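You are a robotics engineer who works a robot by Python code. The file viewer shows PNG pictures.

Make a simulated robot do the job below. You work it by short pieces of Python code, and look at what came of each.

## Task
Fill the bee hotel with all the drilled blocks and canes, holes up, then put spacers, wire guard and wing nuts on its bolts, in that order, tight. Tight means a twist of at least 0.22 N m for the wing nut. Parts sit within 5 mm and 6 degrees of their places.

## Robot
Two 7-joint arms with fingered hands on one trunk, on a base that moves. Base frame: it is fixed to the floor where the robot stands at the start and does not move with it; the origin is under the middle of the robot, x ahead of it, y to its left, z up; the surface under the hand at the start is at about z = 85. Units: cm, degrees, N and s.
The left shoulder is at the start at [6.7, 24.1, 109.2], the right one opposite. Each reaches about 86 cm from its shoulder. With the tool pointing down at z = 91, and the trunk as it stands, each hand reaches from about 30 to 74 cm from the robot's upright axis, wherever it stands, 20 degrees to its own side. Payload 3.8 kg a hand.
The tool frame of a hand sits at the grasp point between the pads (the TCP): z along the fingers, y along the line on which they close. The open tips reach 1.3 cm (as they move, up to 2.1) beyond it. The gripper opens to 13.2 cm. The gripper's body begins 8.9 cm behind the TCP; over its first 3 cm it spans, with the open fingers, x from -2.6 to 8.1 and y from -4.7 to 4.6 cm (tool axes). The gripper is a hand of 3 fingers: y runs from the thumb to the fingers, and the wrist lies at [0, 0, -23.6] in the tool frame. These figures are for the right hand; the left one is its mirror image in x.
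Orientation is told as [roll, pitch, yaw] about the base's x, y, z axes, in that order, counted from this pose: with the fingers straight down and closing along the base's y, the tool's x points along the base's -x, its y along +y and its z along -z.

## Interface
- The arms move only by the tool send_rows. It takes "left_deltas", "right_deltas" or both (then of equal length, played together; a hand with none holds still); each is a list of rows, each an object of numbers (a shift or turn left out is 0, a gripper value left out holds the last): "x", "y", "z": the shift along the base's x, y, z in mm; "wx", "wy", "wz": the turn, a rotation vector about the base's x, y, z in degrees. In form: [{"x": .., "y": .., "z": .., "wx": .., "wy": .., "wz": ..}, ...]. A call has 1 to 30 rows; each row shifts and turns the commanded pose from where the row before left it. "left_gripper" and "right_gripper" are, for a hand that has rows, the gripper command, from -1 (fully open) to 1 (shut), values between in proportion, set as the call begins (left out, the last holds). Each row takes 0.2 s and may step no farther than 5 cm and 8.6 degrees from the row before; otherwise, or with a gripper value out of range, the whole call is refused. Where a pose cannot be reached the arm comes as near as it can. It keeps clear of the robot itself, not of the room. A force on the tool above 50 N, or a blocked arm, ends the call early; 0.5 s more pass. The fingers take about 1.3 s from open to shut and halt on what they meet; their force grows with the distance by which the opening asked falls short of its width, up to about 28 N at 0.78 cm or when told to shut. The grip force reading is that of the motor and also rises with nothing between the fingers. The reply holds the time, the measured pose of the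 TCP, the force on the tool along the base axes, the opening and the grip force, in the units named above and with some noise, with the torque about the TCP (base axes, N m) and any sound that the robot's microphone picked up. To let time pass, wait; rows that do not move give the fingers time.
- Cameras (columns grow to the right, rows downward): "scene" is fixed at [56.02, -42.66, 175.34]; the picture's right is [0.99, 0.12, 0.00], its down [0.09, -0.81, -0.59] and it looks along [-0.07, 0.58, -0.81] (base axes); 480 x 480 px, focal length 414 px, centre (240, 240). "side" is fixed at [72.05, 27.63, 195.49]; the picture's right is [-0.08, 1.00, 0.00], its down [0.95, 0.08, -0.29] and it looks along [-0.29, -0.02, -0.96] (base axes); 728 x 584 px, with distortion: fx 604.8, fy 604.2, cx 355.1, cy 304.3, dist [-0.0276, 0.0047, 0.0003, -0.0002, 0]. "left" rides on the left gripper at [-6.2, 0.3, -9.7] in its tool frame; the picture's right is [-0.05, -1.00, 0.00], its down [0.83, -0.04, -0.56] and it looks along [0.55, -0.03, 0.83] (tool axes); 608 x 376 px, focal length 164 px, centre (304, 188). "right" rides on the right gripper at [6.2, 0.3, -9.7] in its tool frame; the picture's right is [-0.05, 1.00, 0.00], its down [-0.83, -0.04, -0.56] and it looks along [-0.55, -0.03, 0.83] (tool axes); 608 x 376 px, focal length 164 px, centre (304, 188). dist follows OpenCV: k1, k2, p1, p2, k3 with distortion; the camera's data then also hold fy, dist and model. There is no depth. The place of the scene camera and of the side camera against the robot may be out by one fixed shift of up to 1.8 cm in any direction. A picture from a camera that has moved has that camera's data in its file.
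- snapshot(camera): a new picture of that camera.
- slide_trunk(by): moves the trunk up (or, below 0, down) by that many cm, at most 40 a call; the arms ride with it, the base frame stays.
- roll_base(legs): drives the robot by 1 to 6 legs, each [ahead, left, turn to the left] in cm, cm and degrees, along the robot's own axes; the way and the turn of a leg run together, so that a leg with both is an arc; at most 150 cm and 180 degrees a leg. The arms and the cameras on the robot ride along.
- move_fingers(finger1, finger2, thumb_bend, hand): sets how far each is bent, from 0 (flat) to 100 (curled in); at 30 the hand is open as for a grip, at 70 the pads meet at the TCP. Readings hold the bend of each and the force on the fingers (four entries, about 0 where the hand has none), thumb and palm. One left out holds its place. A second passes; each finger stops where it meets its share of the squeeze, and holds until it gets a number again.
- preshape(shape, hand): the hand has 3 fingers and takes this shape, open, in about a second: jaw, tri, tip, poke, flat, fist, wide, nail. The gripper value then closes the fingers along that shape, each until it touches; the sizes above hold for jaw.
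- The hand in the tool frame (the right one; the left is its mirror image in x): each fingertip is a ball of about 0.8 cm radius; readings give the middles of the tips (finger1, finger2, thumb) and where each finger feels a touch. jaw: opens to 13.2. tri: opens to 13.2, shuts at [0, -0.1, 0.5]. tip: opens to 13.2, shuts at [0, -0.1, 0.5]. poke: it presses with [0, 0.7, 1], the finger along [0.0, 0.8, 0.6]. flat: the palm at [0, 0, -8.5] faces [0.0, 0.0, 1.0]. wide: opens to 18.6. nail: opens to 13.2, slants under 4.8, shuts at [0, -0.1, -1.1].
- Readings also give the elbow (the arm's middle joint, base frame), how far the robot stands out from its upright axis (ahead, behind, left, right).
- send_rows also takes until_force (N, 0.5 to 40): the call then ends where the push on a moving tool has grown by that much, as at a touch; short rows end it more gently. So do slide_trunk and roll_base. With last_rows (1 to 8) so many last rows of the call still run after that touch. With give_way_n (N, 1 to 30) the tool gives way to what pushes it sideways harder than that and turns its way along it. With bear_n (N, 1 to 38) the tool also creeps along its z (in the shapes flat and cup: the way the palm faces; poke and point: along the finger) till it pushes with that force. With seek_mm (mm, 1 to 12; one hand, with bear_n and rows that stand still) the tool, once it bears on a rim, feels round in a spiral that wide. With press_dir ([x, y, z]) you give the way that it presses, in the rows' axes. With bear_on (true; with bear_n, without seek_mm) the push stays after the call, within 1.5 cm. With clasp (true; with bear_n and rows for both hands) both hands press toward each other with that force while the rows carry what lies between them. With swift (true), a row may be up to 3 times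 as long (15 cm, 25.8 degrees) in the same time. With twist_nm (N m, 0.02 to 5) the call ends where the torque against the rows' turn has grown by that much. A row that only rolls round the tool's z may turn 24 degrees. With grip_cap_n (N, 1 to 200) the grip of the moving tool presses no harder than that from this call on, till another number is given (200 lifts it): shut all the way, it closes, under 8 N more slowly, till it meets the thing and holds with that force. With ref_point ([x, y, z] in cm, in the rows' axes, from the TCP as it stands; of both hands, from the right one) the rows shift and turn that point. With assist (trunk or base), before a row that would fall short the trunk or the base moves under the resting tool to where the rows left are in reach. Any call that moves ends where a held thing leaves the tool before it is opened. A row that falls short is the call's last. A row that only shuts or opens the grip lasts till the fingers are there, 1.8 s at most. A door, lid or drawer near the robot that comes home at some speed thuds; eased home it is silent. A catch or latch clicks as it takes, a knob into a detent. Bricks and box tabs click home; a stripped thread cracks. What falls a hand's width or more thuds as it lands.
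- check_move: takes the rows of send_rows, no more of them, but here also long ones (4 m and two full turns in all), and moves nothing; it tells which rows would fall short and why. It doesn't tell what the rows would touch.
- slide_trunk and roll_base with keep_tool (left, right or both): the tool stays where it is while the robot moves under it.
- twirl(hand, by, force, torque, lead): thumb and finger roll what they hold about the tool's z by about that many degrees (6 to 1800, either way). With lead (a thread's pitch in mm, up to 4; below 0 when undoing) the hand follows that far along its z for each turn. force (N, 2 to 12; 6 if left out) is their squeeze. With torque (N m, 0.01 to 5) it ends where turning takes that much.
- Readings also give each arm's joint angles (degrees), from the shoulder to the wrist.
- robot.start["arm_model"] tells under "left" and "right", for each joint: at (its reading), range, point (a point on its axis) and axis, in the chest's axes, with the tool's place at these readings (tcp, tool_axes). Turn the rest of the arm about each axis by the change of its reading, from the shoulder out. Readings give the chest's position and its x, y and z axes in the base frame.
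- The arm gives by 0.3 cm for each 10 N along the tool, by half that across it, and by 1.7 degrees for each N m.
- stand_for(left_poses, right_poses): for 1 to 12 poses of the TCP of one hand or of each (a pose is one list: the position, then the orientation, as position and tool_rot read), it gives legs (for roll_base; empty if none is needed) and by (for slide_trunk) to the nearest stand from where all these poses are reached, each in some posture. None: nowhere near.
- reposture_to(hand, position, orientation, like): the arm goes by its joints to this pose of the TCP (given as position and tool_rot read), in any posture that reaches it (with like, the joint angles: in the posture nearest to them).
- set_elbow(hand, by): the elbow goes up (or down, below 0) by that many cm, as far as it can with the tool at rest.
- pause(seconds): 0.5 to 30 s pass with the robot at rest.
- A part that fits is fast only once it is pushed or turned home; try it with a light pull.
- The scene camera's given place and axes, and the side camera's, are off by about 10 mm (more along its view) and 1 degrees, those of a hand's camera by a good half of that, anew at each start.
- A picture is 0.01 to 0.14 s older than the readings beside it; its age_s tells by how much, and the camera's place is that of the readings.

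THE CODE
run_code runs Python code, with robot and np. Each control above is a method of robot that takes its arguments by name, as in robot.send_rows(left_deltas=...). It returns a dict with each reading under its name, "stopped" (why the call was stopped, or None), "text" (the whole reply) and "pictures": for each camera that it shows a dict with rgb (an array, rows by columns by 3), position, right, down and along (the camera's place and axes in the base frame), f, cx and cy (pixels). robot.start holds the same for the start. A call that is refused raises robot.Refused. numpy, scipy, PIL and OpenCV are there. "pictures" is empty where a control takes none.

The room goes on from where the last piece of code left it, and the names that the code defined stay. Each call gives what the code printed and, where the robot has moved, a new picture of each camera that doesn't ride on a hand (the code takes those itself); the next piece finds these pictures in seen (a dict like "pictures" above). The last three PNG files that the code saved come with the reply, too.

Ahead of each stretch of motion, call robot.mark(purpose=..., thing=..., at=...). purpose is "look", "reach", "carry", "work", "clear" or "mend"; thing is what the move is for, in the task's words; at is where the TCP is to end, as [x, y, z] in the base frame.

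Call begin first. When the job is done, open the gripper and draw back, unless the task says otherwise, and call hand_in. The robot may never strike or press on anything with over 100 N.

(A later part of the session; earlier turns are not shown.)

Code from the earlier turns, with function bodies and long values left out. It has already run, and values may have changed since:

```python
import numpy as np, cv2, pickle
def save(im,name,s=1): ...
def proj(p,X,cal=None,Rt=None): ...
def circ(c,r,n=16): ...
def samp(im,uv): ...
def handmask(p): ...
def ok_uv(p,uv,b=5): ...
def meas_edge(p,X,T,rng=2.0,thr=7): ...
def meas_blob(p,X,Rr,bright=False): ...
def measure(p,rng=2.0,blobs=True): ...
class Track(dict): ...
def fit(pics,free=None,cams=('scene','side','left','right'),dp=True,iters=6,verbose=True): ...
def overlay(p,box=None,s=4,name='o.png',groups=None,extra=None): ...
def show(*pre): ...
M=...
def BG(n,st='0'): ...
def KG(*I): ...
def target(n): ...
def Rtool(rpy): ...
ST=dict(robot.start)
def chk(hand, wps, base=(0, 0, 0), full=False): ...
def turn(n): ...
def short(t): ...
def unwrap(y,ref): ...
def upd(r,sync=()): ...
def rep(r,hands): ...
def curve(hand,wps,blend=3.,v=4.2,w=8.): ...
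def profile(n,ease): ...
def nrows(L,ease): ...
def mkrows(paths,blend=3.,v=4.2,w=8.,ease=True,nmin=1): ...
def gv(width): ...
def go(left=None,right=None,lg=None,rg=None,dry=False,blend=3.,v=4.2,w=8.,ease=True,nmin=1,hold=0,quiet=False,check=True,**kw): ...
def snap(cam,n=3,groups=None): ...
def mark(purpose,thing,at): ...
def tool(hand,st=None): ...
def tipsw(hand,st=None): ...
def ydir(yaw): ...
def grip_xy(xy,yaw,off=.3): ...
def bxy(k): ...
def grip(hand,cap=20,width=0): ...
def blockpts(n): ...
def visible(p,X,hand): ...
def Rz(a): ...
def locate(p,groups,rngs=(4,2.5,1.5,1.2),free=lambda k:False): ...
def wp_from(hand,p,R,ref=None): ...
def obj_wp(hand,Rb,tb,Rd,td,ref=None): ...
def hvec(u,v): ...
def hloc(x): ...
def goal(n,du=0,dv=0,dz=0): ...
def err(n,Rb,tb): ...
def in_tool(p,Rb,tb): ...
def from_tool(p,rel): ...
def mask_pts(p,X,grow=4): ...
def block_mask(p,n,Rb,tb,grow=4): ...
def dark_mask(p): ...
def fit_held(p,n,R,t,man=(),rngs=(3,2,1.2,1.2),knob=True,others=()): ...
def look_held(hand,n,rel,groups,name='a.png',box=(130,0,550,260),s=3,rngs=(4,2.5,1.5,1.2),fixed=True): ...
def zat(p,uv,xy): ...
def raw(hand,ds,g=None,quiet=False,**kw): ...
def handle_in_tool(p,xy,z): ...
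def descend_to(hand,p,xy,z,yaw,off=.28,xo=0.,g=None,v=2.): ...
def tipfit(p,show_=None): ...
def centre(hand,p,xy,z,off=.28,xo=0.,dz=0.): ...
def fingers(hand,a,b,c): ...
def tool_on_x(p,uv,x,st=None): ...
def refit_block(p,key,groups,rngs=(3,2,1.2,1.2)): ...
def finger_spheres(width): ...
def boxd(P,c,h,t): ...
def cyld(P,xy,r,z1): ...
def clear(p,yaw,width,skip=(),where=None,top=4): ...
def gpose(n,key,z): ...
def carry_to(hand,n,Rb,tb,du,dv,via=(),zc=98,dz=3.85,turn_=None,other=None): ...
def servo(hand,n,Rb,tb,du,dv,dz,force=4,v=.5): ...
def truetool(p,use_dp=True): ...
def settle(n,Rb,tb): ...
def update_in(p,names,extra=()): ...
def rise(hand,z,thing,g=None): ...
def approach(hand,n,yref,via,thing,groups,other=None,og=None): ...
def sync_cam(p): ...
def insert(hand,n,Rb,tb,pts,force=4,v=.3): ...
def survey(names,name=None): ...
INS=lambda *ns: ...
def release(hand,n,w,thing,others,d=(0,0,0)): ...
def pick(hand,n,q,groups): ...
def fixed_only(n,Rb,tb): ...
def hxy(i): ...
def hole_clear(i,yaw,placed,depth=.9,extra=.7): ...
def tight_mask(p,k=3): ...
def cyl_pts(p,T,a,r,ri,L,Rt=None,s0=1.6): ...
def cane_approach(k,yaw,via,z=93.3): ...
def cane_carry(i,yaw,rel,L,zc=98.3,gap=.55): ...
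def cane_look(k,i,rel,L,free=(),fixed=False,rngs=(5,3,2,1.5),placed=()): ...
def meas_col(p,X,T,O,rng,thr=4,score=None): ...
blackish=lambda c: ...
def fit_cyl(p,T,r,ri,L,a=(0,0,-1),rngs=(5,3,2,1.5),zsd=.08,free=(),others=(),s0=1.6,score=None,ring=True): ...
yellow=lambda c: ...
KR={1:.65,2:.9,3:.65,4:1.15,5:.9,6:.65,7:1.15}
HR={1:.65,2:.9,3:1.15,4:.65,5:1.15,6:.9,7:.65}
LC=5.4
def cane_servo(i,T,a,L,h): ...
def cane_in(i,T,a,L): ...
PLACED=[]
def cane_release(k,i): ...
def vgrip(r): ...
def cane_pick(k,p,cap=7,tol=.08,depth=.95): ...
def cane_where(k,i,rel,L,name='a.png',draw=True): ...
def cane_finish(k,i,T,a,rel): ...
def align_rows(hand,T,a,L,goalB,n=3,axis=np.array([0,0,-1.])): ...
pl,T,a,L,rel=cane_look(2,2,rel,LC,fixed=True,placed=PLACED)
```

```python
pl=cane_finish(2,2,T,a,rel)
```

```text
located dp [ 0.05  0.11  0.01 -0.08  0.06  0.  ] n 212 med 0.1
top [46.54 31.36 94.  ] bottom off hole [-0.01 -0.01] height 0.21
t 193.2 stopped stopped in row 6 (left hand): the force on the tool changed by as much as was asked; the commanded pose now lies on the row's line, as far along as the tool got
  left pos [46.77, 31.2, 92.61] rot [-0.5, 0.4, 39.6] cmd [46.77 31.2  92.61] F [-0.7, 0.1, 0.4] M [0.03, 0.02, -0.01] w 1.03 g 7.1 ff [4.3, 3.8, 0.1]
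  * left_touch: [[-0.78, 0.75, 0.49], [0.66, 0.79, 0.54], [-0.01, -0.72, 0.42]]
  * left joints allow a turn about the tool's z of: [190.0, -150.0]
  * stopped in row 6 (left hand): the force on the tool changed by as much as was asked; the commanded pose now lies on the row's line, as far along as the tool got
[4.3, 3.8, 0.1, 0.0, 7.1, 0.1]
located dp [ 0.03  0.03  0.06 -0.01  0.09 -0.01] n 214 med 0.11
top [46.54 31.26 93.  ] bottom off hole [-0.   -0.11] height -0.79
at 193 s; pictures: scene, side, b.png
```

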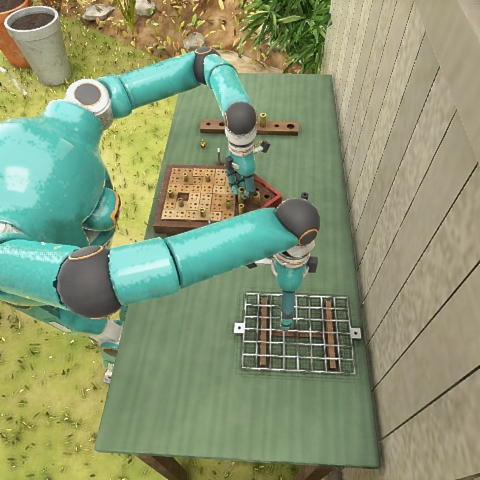

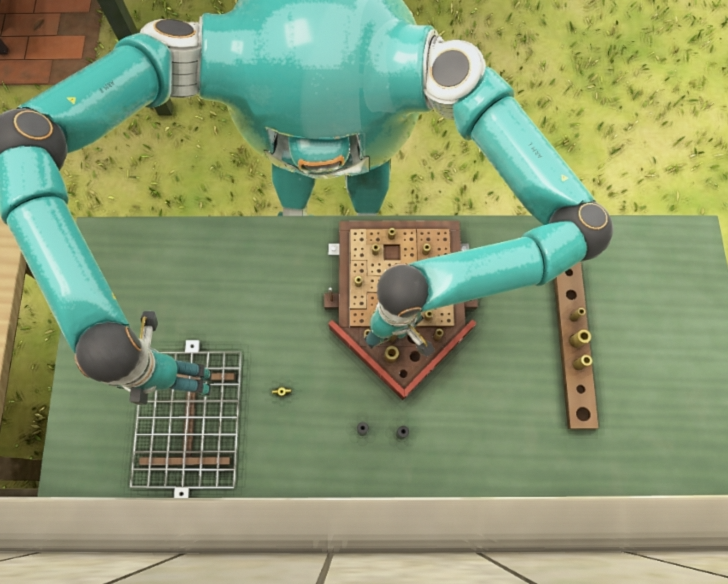

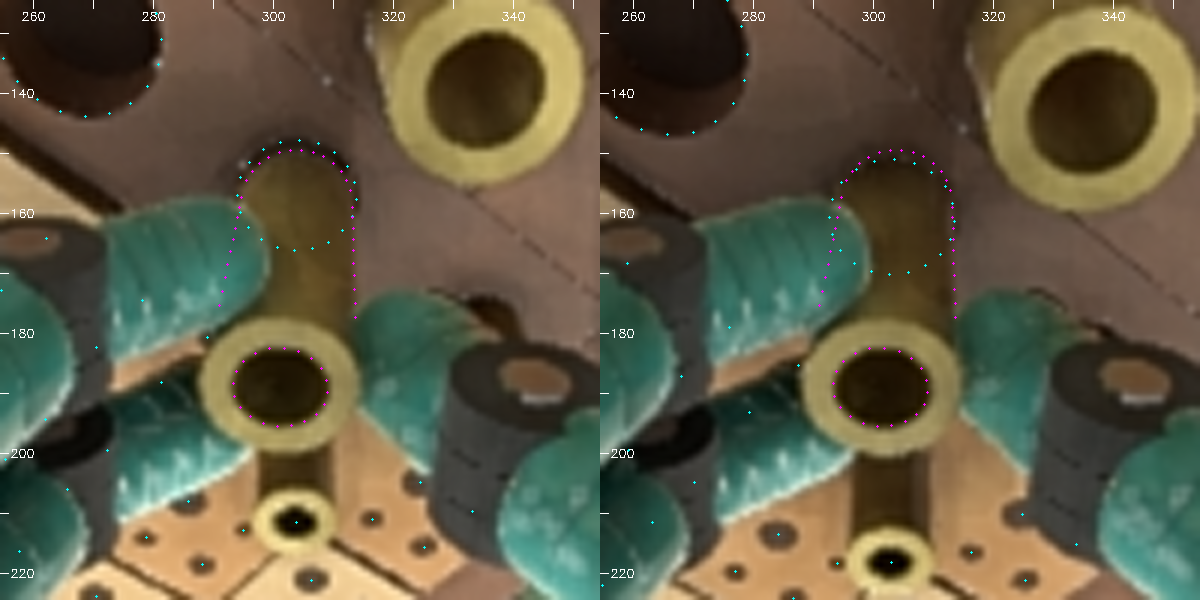

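```python
p,T,a,im=cane_where(2,2,rel,LC)
d=np.r_[(hxy(2)-T[:2])*.6,91.68-T[2]]
r=raw('left',[d*.25]*4,until_force=3.5)
p,T,a,im2=cane_where(2,2,rel,LC); save(im2,'a.png')
```

```text
located dp [ 0.03  0.03  0.06 -0.01  0.1  -0.01] n 214 med 0.12
top [46.54 31.26 93.  ] bottom off hole [-0.   -0.11] height -0.79
t 194.3 stopped stopped in row 3 (left hand): the force on the tool changed by as much as was asked; the commanded pose now lies on the row's line, as far along as the tool got
  left pos [46.75, 31.31, 92.53] rot [-0.5, 0.4, 39.6] cmd [46.75 31.31 92.53] F [0.8, 1.5, -1.0] M [0.0, -0.02, -0.01] w 1.03 g 7.3 ff [4.5, 3.7, 0.1]
  * left_touch: [[-0.8, 0.81, 0.46], [0.71, 0.81, 0.53], [-0.04, -0.7, 0.42]]
  * left joints allow a turn about the tool's z of: [190.0, -150.0]
  * stopped in row 3 (left hand): the force on the tool changed by as much as was asked; the commanded pose now lies on the row's line, as far along as the tool got
  tips [[-1.17, 1.27, 0.52], [1.16, 1.3, 0.5], [0.04, -1.35, 0.43]] [67.0, 67.0, 67.0] [4.5, 3.7, 0.1, 0.0, 6.8, 0.0]
located dp [ 0.12 -0.07  0.   -0.06  0.1  -0.04] n 215 med 0.11
top [46.52 31.28 92.89] bottom off hole [-0.02 -0.08] height -0.9
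at 194 s; pictures: scene, side, a.png
```

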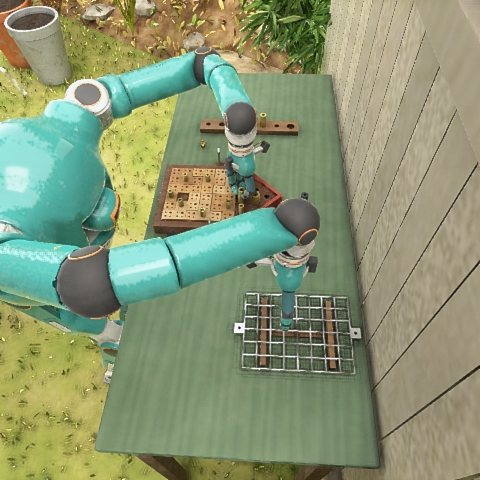

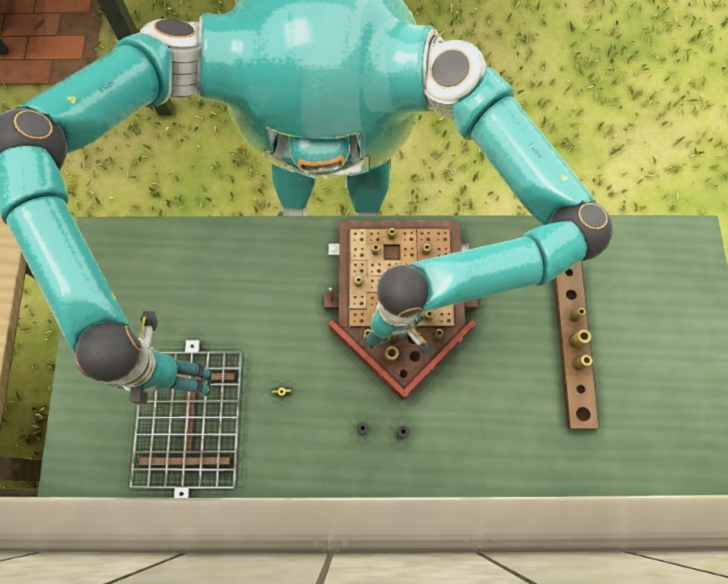

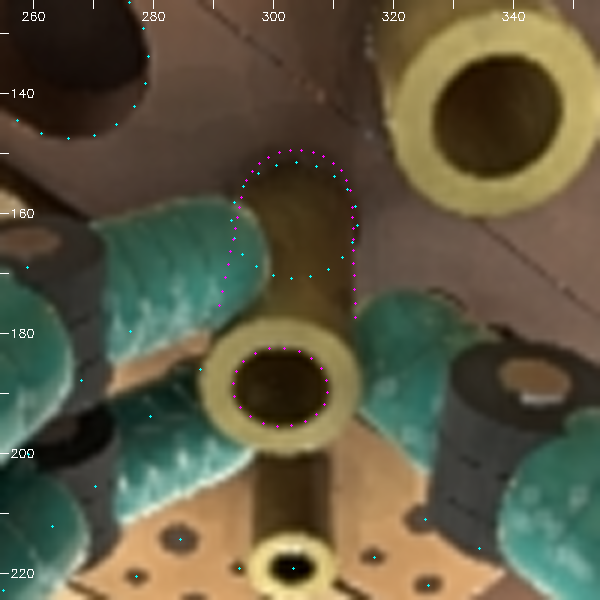

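```python
print({k:round(float(v),3) for k,v in M.items() if k.startswith('he.')})
print({k:round(float(v),3) for k,v in M.items() if k.startswith('k')})
print(ST['text'])
p['mask']=tight_mask(p); others=[snap('scene',3),snap('side',3)]
for q in others: q['mask']=tight_mask(q)
T1,a1,r_,L1,X=fit_cyl(p,T,KR[2],M['k2.r'],T[2]-M['zh'],a=a,zsd=.05,others=others)
q=others[0]; u=proj(q,T).round().astype(int)
im=np.hstack([overlay(p,(230,100,400,240),6,None,[],X),overlay(q,(u[0]-30,u[1]-30,u[0]+30,u[1]+40),12,None,[],cyl_pts(q,T1,a1,r_,.3,L1)[0])]); save(im,'a.png')
```

```text
{}
{'kh': 2.406, 'k1.x': 31.09, 'k1.y': 64.672, 'k1.r': 0.34, 'k2.x': 35.575, 'k2.y': 64.962, 'k2.r': 0.508, 'k3.x': 40.068, 'k3.y': 65.256, 'k3.r': 0.343, 'k4.x': 44.641, 'k4.y': 65.599, 'k4.r': 0.687, 'k5.x': 49.025, 'k5.y': 65.86, 'k5.r': 0.536, 'k6.x': 53.547, 'k6.y': 66.16, 'k6.r': 0.357, 'k7.x': 58.056, 'k7.y': 66.469, 'k7.r': 0.691}
clock: 194.3
left_position: [46.75, 31.31, 92.53]
left_tool_rot: [-0.5, 0.4, 39.6]
left_force: [0.8, 1.5, -1.0]
left_moment: [0.0, -0.02, -0.01]
left_width: 1.03
left_gripper_force: 7.3
left_shape: jaw
left_bend: [67.0, 67.0, 67.0]
left_finger forces: [4.5, 3.7, 0.1, 0.0, 6.8, 0.0]
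left_fingertips: [[-1.17, 1.27, 0.52], [1.16, 1.3, 0.5], [0.04, -1.35, 0.43]]
left_touch: [[-0.8, 0.81, 0.46], [0.71, 0.81, 0.53], [-0.04, -0.7, 0.42]]
left_joint angles: [98.1, 64.0, -58.5, 111.2, -85.8, 97.6, 19.3]
left_elbow: [33.7, 58.0, 111.84]
right_position: [60.0, -3.97, 101.72]
right_tool_rot: [-0.2, 0.0, 4.1]
right_force: [0.2, -0.3, 0.7]
right_moment: [-0.01, -0.01, 0.01]
right_width: 10.3
right_gripper_force: 0.1
right_shape: tip
right_bend: [39.0, 39.0, 38.0]
right_finger forces: [0.0, 0.0, 0.1, 0.0, 0.1, 0.0]
right_fingertips: [[1.17, 5.97, 0.48], [-1.21, 5.88, 0.48], [-0.04, -6.11, 0.37]]
right_joint angles: [140.7, 54.4, -114.4, 70.1, -54.3, 82.8, 120.4]
right_elbow: [34.23, -18.66, 127.54]
left joints allow a turn about the tool's z of: [190.0, -150.0]
trunk travel left (down, up): [-40.3, 7.9]
robot x, y, heading: [0.16, 15.15, 0.2]
stands out: [65.1, 28.0, 49.6, 41.8]
chest position: [3.2, 15.08, 110.34]
chest axes: [[0.9175, 0.0, -0.3977], [0.0, 1.0, 0.0], [0.3977, 0.0, 0.9175]]
stopped in row 3 (left hand): the force on the tool changed by as much as was asked; the commanded pose now lies on the row's line, as far along as the tool got
cyl top [46.46 31.23 92.78] bottom [46.72 31.23 88.29] tilt [ 3.28 -0.02] r,L,ri [0.9  4.5  0.59] n [10 13 20] [18, 11] med 0.13
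at 194 s; pictures: a.png
```

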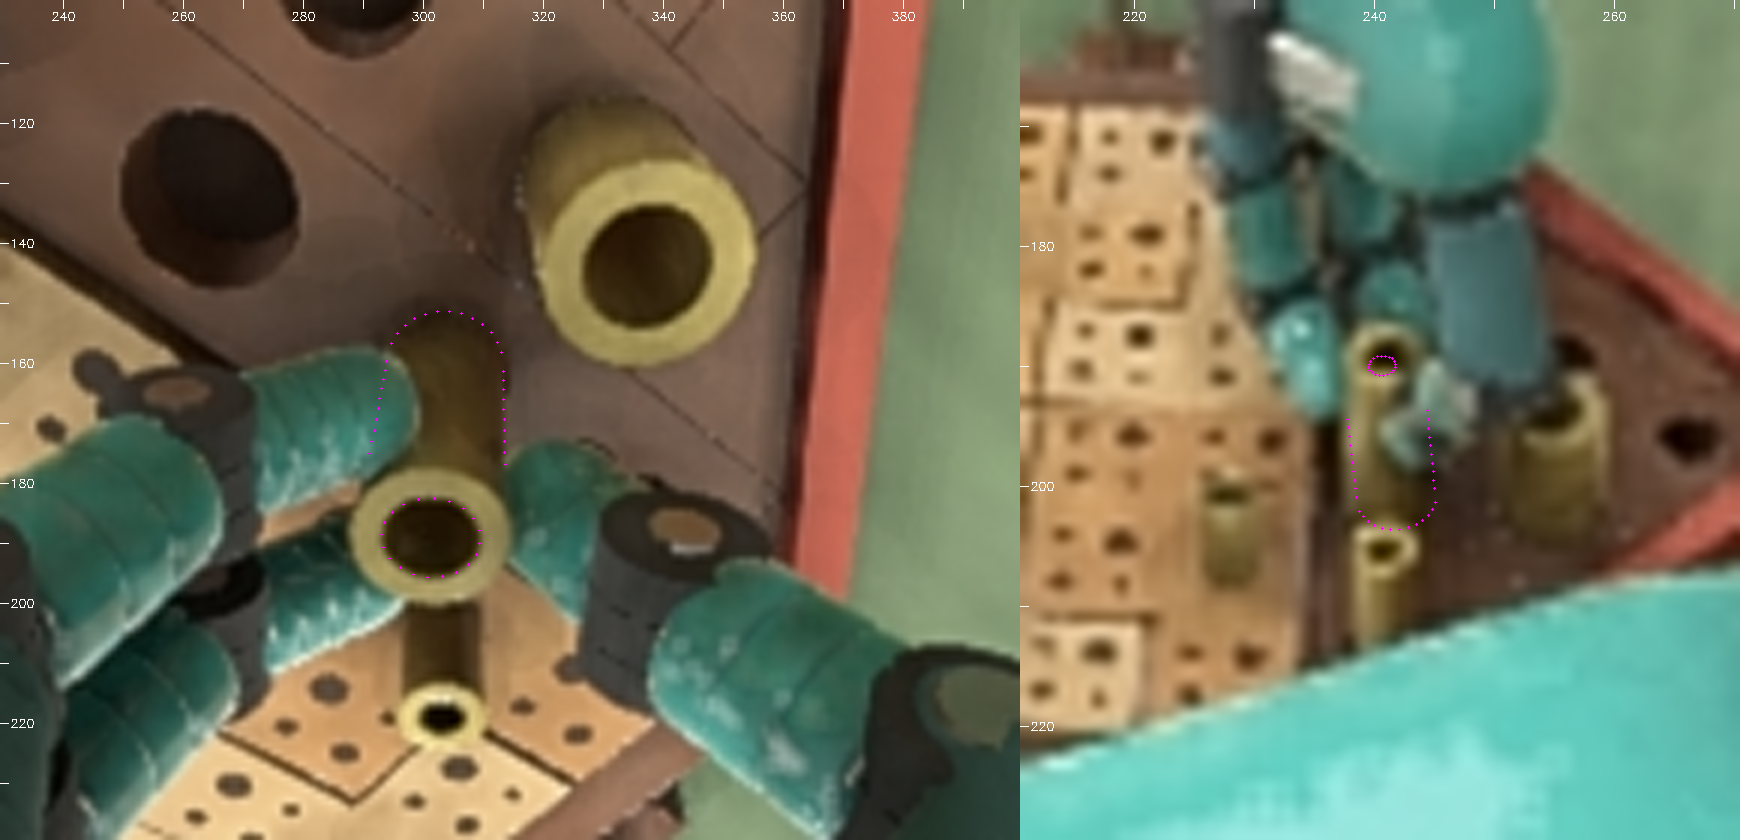

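```python
print({k:round(float(v),3) for k,v in M.items() if k[0]=='h' or k[0]=='H'})
r=upd(robot.pause(seconds=.5)); print(r['left_mean force'],r['left_moment'])
im=np.hstack([overlay(p,(240,105,295,160),14,None,[]),overlay(pl,(240,30,330,120),9,None,[])[:770]]); save(im,'a.png')
```

```text
{'hd': 0.625, 'H.x': 34.986, 'H.y': 32.43, 'H.t': 4.283, 'h1.u': 11.533, 'h1.v': -6.317, 'h1.r': 0.712, 'h2.u': 11.542, 'h2.v': -2.113, 'h2.r': 0.979, 'h3.u': 11.546, 'h3.v': 2.076, 'h3.r': 1.236, 'h4.u': 11.537, 'h4.v': 6.28, 'h4.r': 0.711, 'h5.u': 15.133, 'h5.v': -2.217, 'h5.r': 1.23, 'h6.u': 15.13, 'h6.v': 2.168, 'h6.r': 0.99, 'h7.u': 18.33, 'h7.v': -0.021, 'h7.r': 0.734}
[0.0, -0.09, 0.27] [0.01, 0.02, -0.01]
at 195 s; pictures: scene, side, a.png
```

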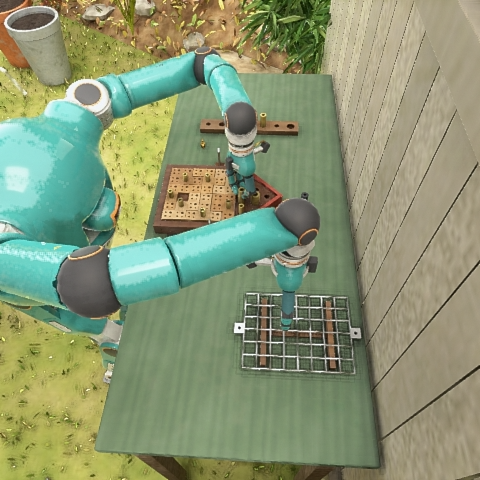

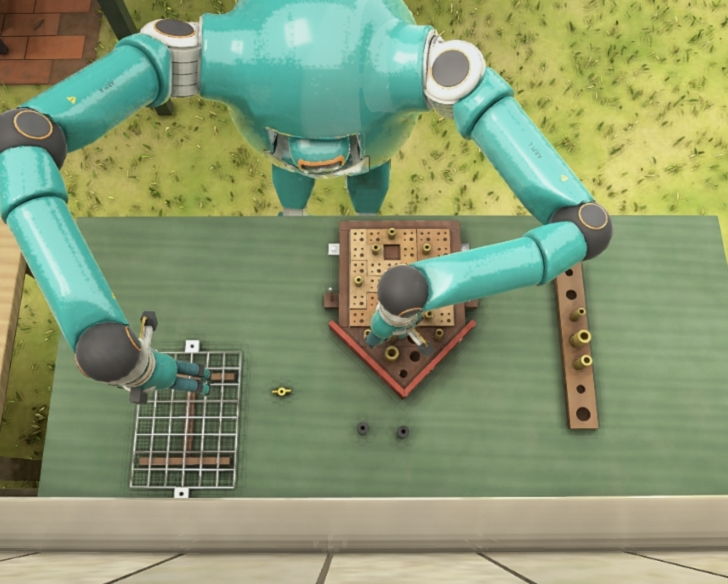

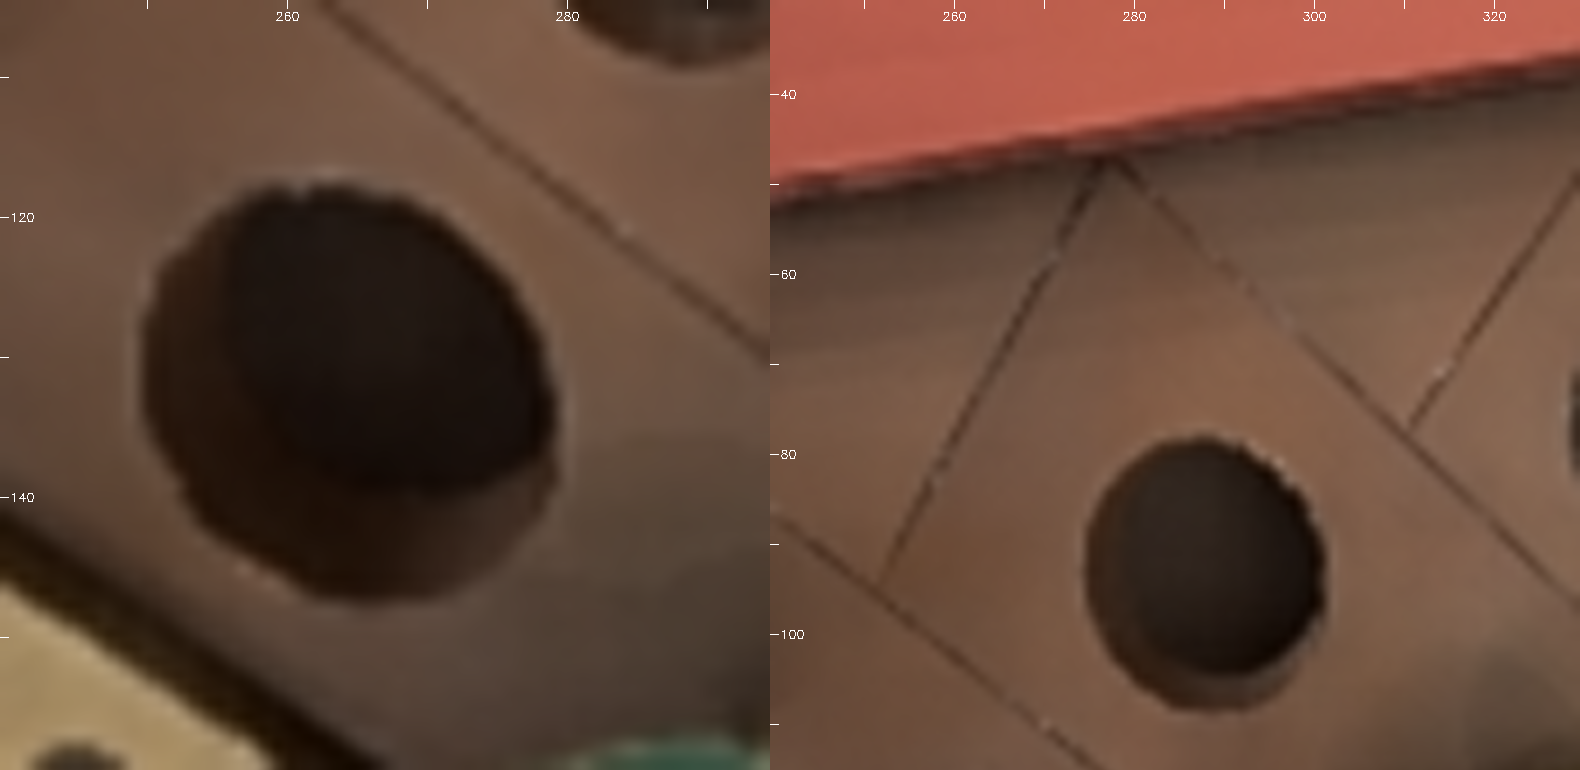

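```python
ims=[]
for z in (87.4,86.8,86.2):
    X=np.c_[circ(hxy(3),M['h3.r'])[0],np.full(16,z)]
    q=dict(p); q['rgb']=np.clip((p['rgb']/255.)**.55*255,0,255)
    ims.append(overlay(q,(245,108,285,152),13,None,[],X))
save(np.hstack(ims),'a.png')
s=snap('scene',3); X=np.vstack([np.c_[circ(hxy(j),HR[j])[0],np.full(16,91.6)] for j in(1,4,5)])
overlay(s,(222,155,282,222),14,'b.png',[],X)
```

```text
at 195 s; pictures: a.png, b.png
```

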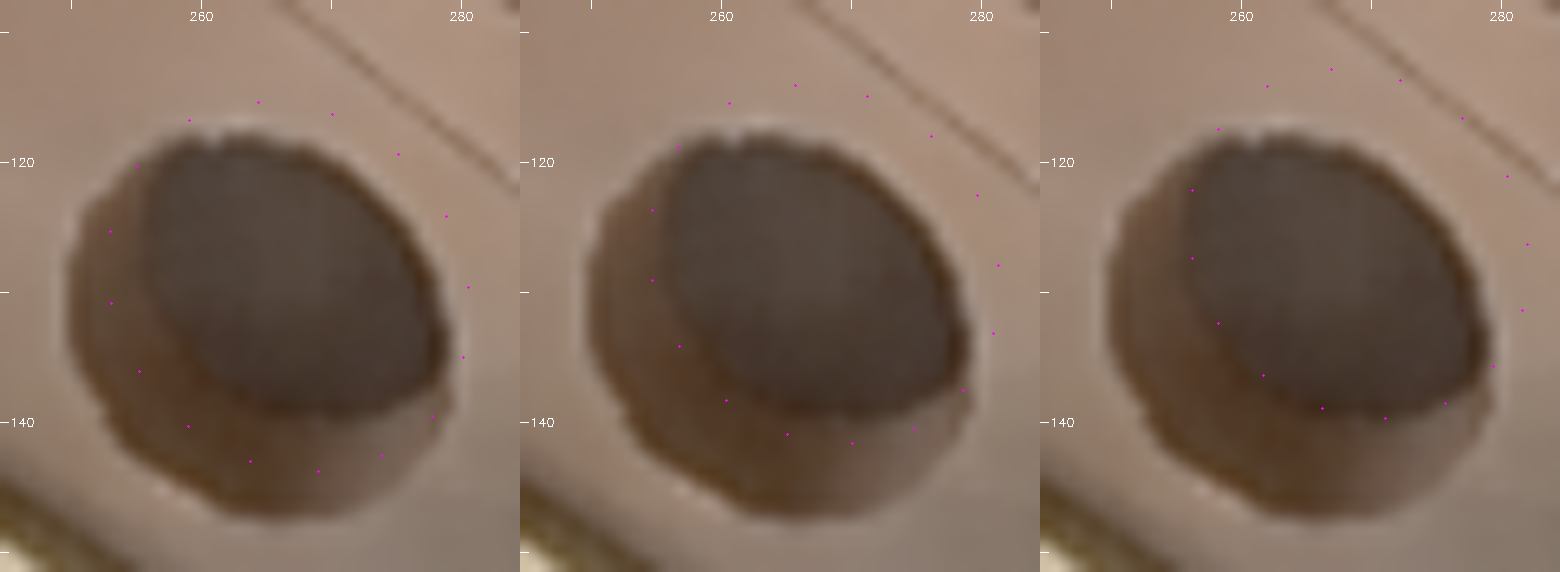

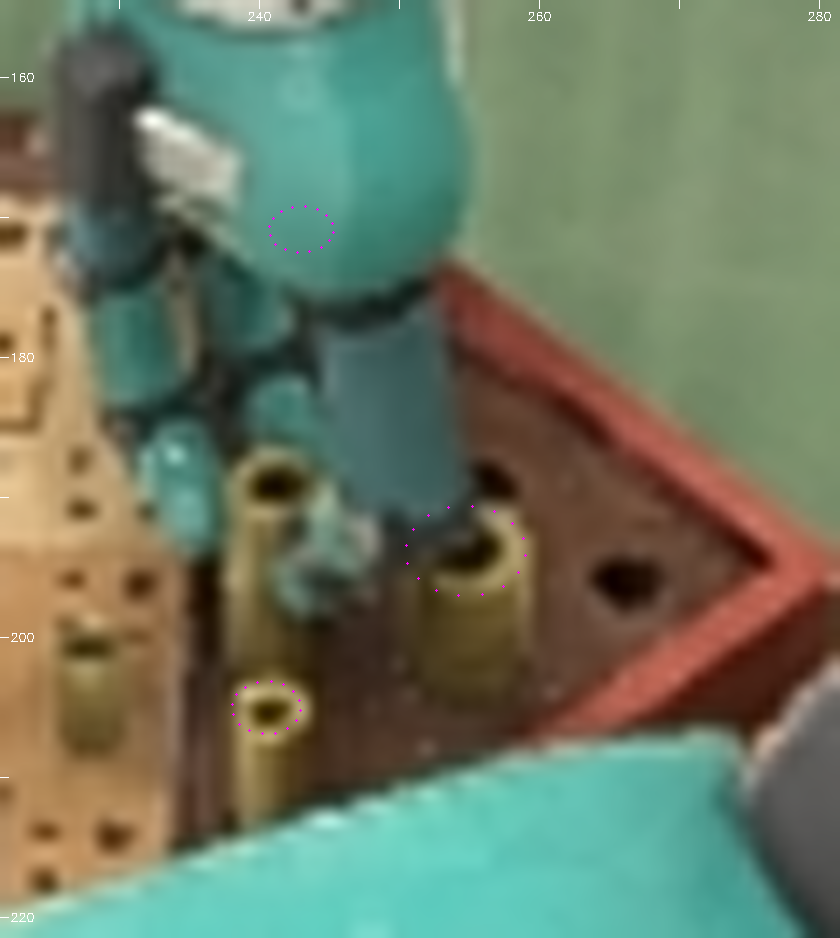

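```python
mark('work','cane',[46.85,31.15,91.3])
r=raw('left',[[.08,-.04,.06,.6,1.0,0],[.08,-.04,0,.6,1.0,0],[0,0,-.2],[0,0,-.25],[0,0,-.25],[0,0,-.3],[0,0,-.28]],until_force=4)
p,T,a,im2=cane_where(2,2,rel,LC); save(im2,'a.png')
```

```text
t 196.6 stopped None
  left pos [46.86, 31.02, 91.43] rot [1.9, 0.9, 40.0] cmd [46.93 31.   91.28] F [0.8, -0.2, 0.8] M [-0.01, 0.03, 0.01] w 1.03 g 7.0 ff [4.4, 3.6, 0.1]
  * left_touch: [[-0.82, 0.78, 0.48], [0.72, 0.78, 0.49], [0.1, -0.67, 0.41]]
  * left joints allow a turn about the tool's z of: [190.0, -150.0]
  tips [[-1.17, 1.27, 0.52], [1.16, 1.3, 0.5], [0.04, -1.35, 0.43]] [67.0, 67.0, 67.0] [4.4, 3.6, 0.1, 0.0, 6.8, 0.1]
located dp [0.04 0.05 0.1  0.01 0.09 0.06] n 214 med 0.14
top [46.66 31.22 91.75] bottom off hole [-0.07 -0.  ] height -2.04
at 197 s; pictures: scene, side, a.png
```

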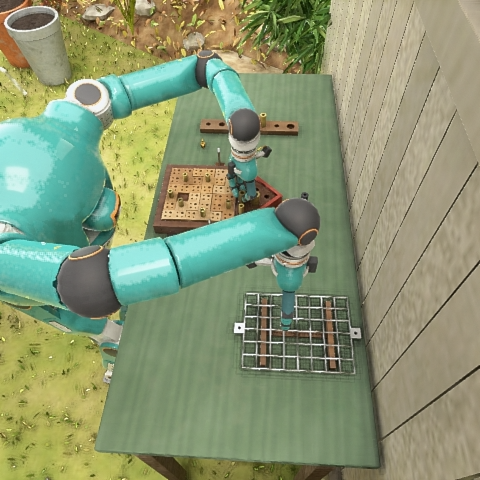

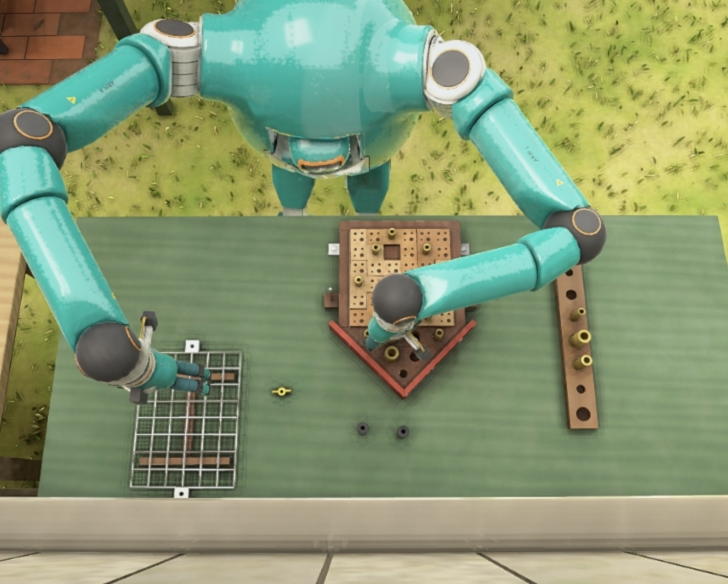

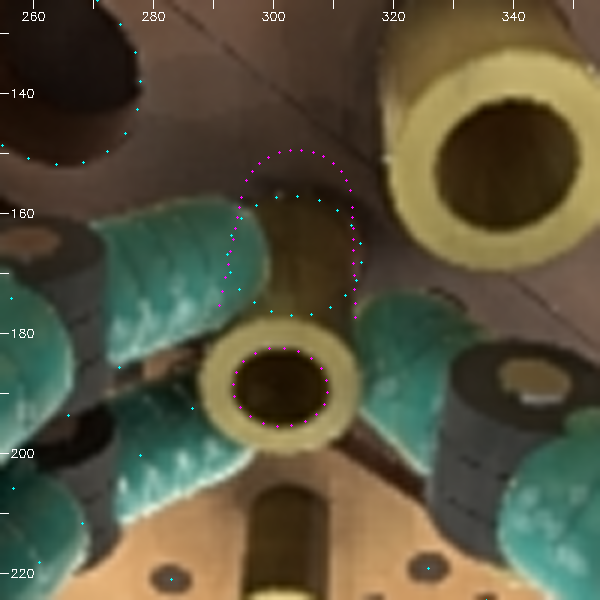

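```python
def cane_finish(k,i,T,a,rel):
    d,w,Rw=align_rows('left',T,a,LC,np.r_[hxy(i),M['zh']+.3]); print('align',d,w)
    r=raw('left',[np.r_[d[:2]*.45,d[2]*.2,w*.45],np.r_[d[:2]*.4,d[2]*.35,w*.4],np.r_[d[:2]*.15,d[2]*.3,w*.15],[0,0,d[2]*.15]],until_force=2.5,quiet=True); assert not r['stopped']
    p,T,a,im1=cane_where(k,i,rel,LC); assert np.linalg.norm((T+a*LC)[:2]-hxy(i))<.25
    r=cane_in(i,T,a,LC); print(ST['left_finger forces'])
    p,T,a,im2=cane_where(k,i,rel,LC); save(np.hstack([im1,im2]),'b.png'); return p
cane_release(2,2)
pl=cane_approach(4,4,[[46.6,34,96.5,35]])
```

```text
None 1.75 [0.1, 0.0, 0.1, 0.0, 0.0, 0.0]
t 201.1 stopped None
  left pos [44.75, 65.58, 93.3] rot [-0.1, -0.1, 3.8] cmd [44.66 65.34 93.3 ] F [0.2, -0.5, -0.5] M [0.0, 0.0, 0.01] w 2.89 g 0.0 ff [0.0, 0.0, 0.1]
  * left joints allow a turn about the tool's z of: [90.0, -240.0]
located dp [ 0.01  0.08  0.12 -0.04 -0.03  0.11] n 180 med 0.16
cane in tool [0.05 0.23 2.36]
at 201 s; pictures: scene, side, a.png
```

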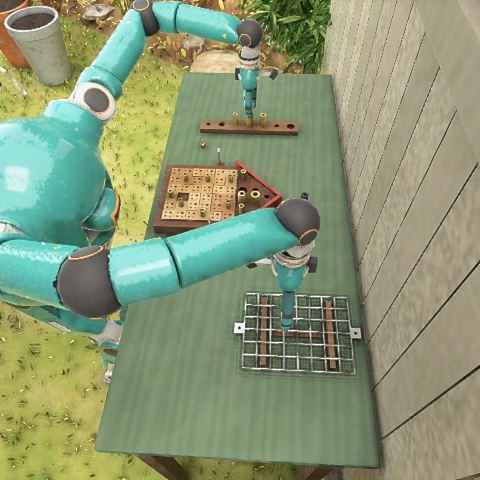

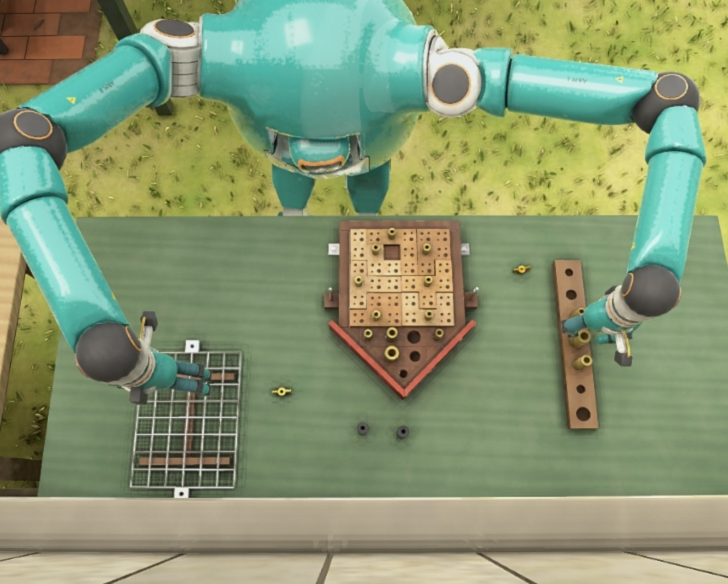

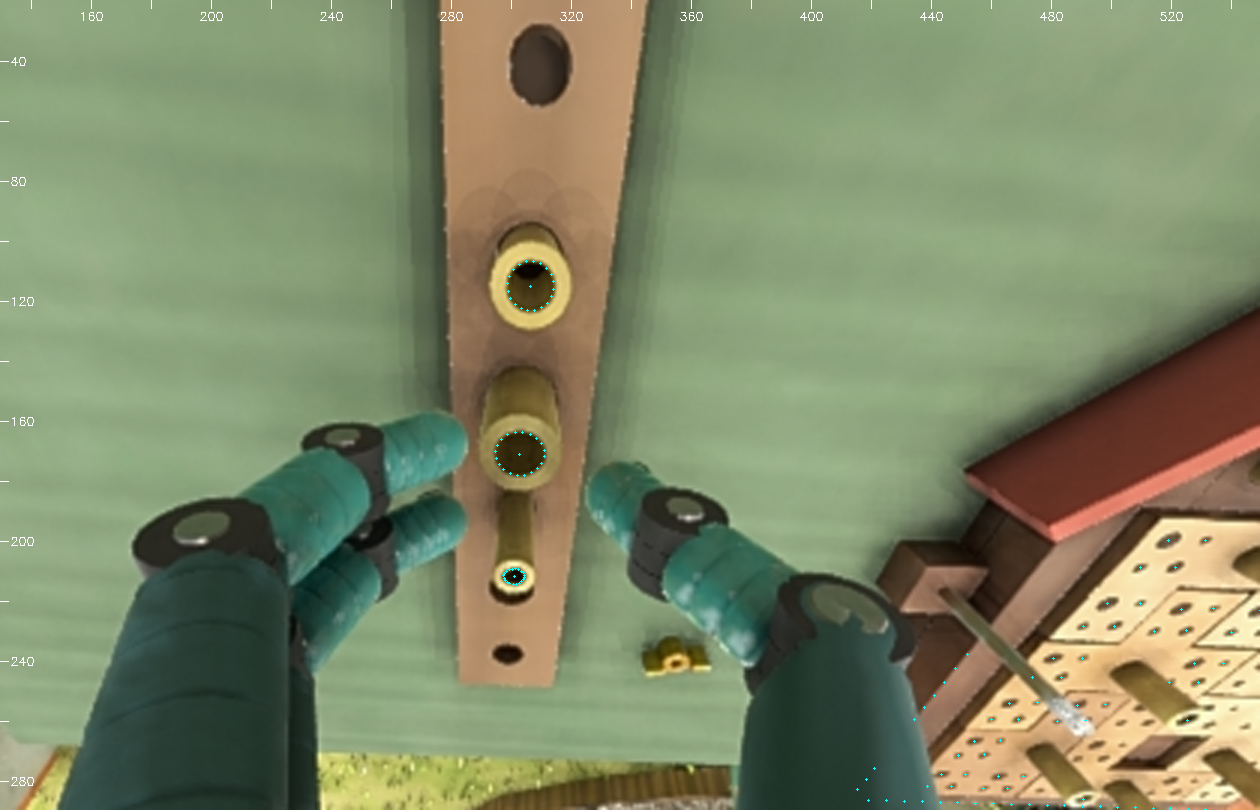

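```python
pBL5=pl
rel=cane_pick(4,pl,cap=7,tol=.2)
ff=ST['left_finger forces']; assert ff[0]>1.5 and ff[1]>1.5 and ff[4]>3
rel=(np.array([rel[0][0]*.5,rel[0][1],rel[0][2]]),np.array([0,-.02,1.]))
cane_carry(3,-60,rel,LC,gap=1.0)
pl,T,a,L,rel=cane_look(4,3,rel,LC,fixed=True,placed=PLACED)
```

```text
located dp [-0.03 -0.07 -0.12 -0.02  0.01  0.07] n 66 med 0.35
cane in tool [-0.01  0.25  0.28]
t 204.0 stopped None
  left pos [44.58, 65.56, 90.44] rot [0.3, 0.2, 3.9] cmd [44.65 65.35 90.35] F [0.0, -0.2, 0.2] M [-0.02, -0.01, 0.01] w 1.47 g 7.7 ff [2.8, 2.7, 0.0]
  * left_mean force: [-0.11, 0.1, 0.21]
  * left_touch: [[-0.72, 1.17, 0.53], [0.84, 0.86, 0.5], [0.06, -0.93, 0.38]]
  * right_mean force: [-0.01, -0.07, 0.03]
  * left joints allow a turn about the tool's z of: [100.0, -240.0]
  tips [[-1.23, 1.59, 0.49], [1.16, 1.42, 0.49], [0.05, -1.63, 0.39]]
[2.8, 2.7, 0.0, 0.0, 5.4, 0.0]
cyl top [44.66 65.55 91.02] bottom [44.63 65.46 86.5 ] tilt [-0.43 -1.06] r,L,ri [1.15 4.52 0.71] n [ 9 13 20] [] med 0.12
in tool (array([-0.04,  0.21, -0.66]), array([ 0.01, -0.02,  1.  ]))
t 207.0 stopped None
  left pos [46.24, 35.4, 94.19] rot [-0.1, -0.1, -60.4] cmd [46.24 35.33 94.13] F [-0.6, -0.4, -0.8] M [-0.04, -0.01, 0.04] w 1.49 g 7.3 ff [3.7, 3.5, 0.0]
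  * left_touch: [[-0.79, 1.07, 0.49], [0.81, 1.02, 0.48], [0.02, -0.87, 0.36]]
  * left joints allow a turn about the tool's z of: [80.0, -260.0]
[3.7, 3.5, 0.0, 0.1, 6.8, 0.1] [[-1.23, 1.59, 0.49], [1.16, 1.42, 0.49], [0.05, -1.63, 0.39]]
located dp [-0.04 -0.06  0.03 -0.06  0.09  0.09] n 242 med 0.08
cyl top [46.53 35.27 94.87] bottom [46.32 35.22 89.48] tilt [-2.21 -0.59] r,L,ri [1.15 5.4  0.72] n [10 12 20] [18, 13] med 0.1
in tool (array([-0.05,  0.3 , -0.68]), array([ 0.01, -0.04,  1.  ])) 
bottom off hole [-0.02 -0.14] height 1.09
at 207 s; pictures: scene, side, b.png, a.png
```

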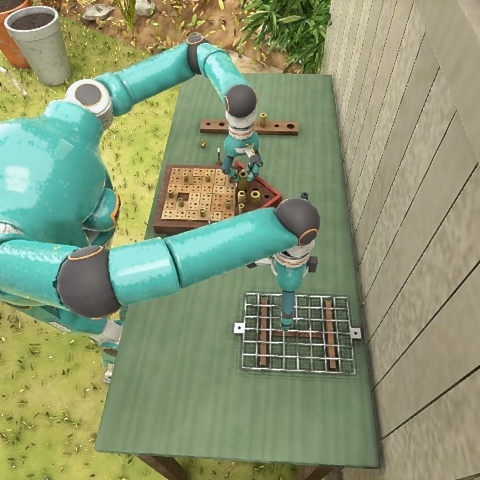

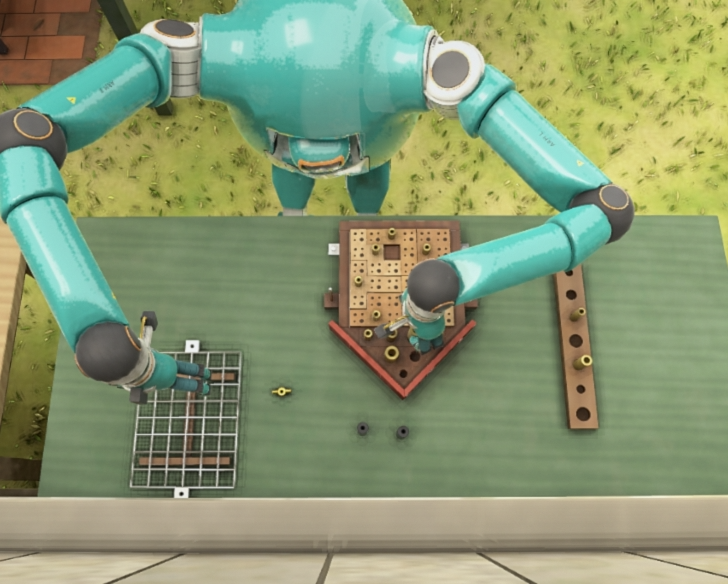

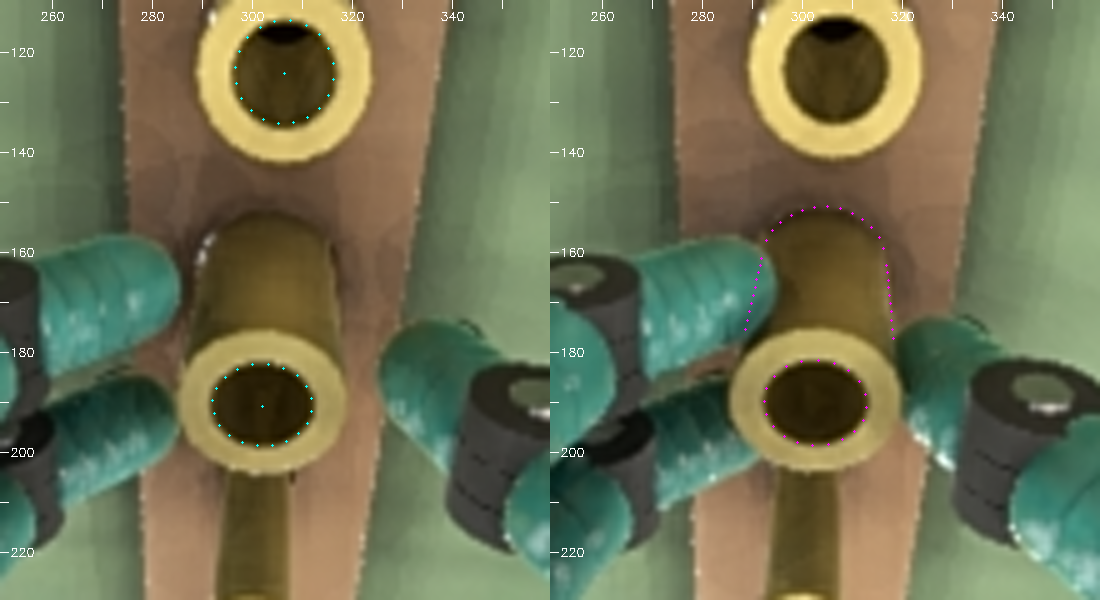

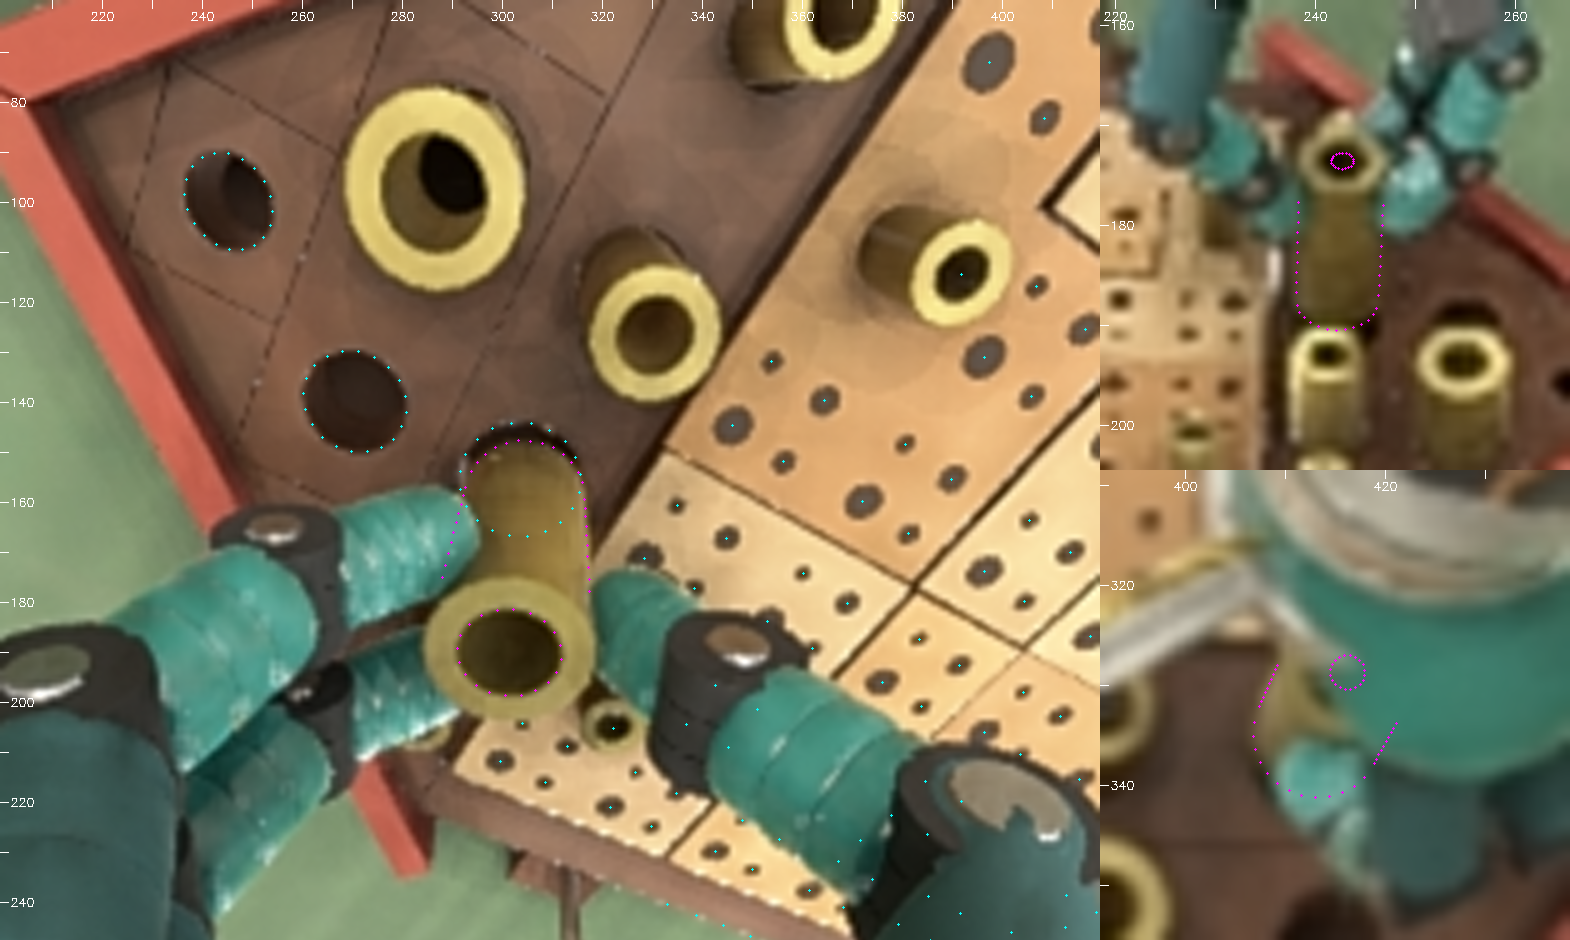

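```python
pl=cane_finish(4,3,T,a,rel)
```

```text
align [-0.16  0.1  -0.79] [ 0.59 -2.21  0.  ]
located dp [0.01 0.06 0.   0.06 0.03 0.07] n 246 med 0.08
top [46.39 35.45 94.09] bottom off hole [0.04 0.09] height 0.3
t 210.3 stopped None
  left pos [46.1, 35.47, 91.05] rot [2.2, -0.6, -60.2] cmd [46.09 35.26 91.  ] F [-1.0, 0.5, 0.3] M [0.01, 0.01, 0.02] w 1.46 g 6.9 ff [3.9, 3.2, 0.0]
  * left_touch: [[-0.76, 1.12, 0.49], [0.79, 0.92, 0.52], [-0.02, -1.07, 0.42]]
  * left joints allow a turn about the tool's z of: [80.0, -250.0]
[3.9, 3.2, 0.0, 0.0, 6.6, 0.1]
located dp [-0.1   0.06 -0.01  0.06  0.07  0.  ] n 235 med 0.09
top [46.34 35.38 91.67] bottom off hole [-0.02  0.03] height -2.12
at 210 s; pictures: scene, side, b.png
```

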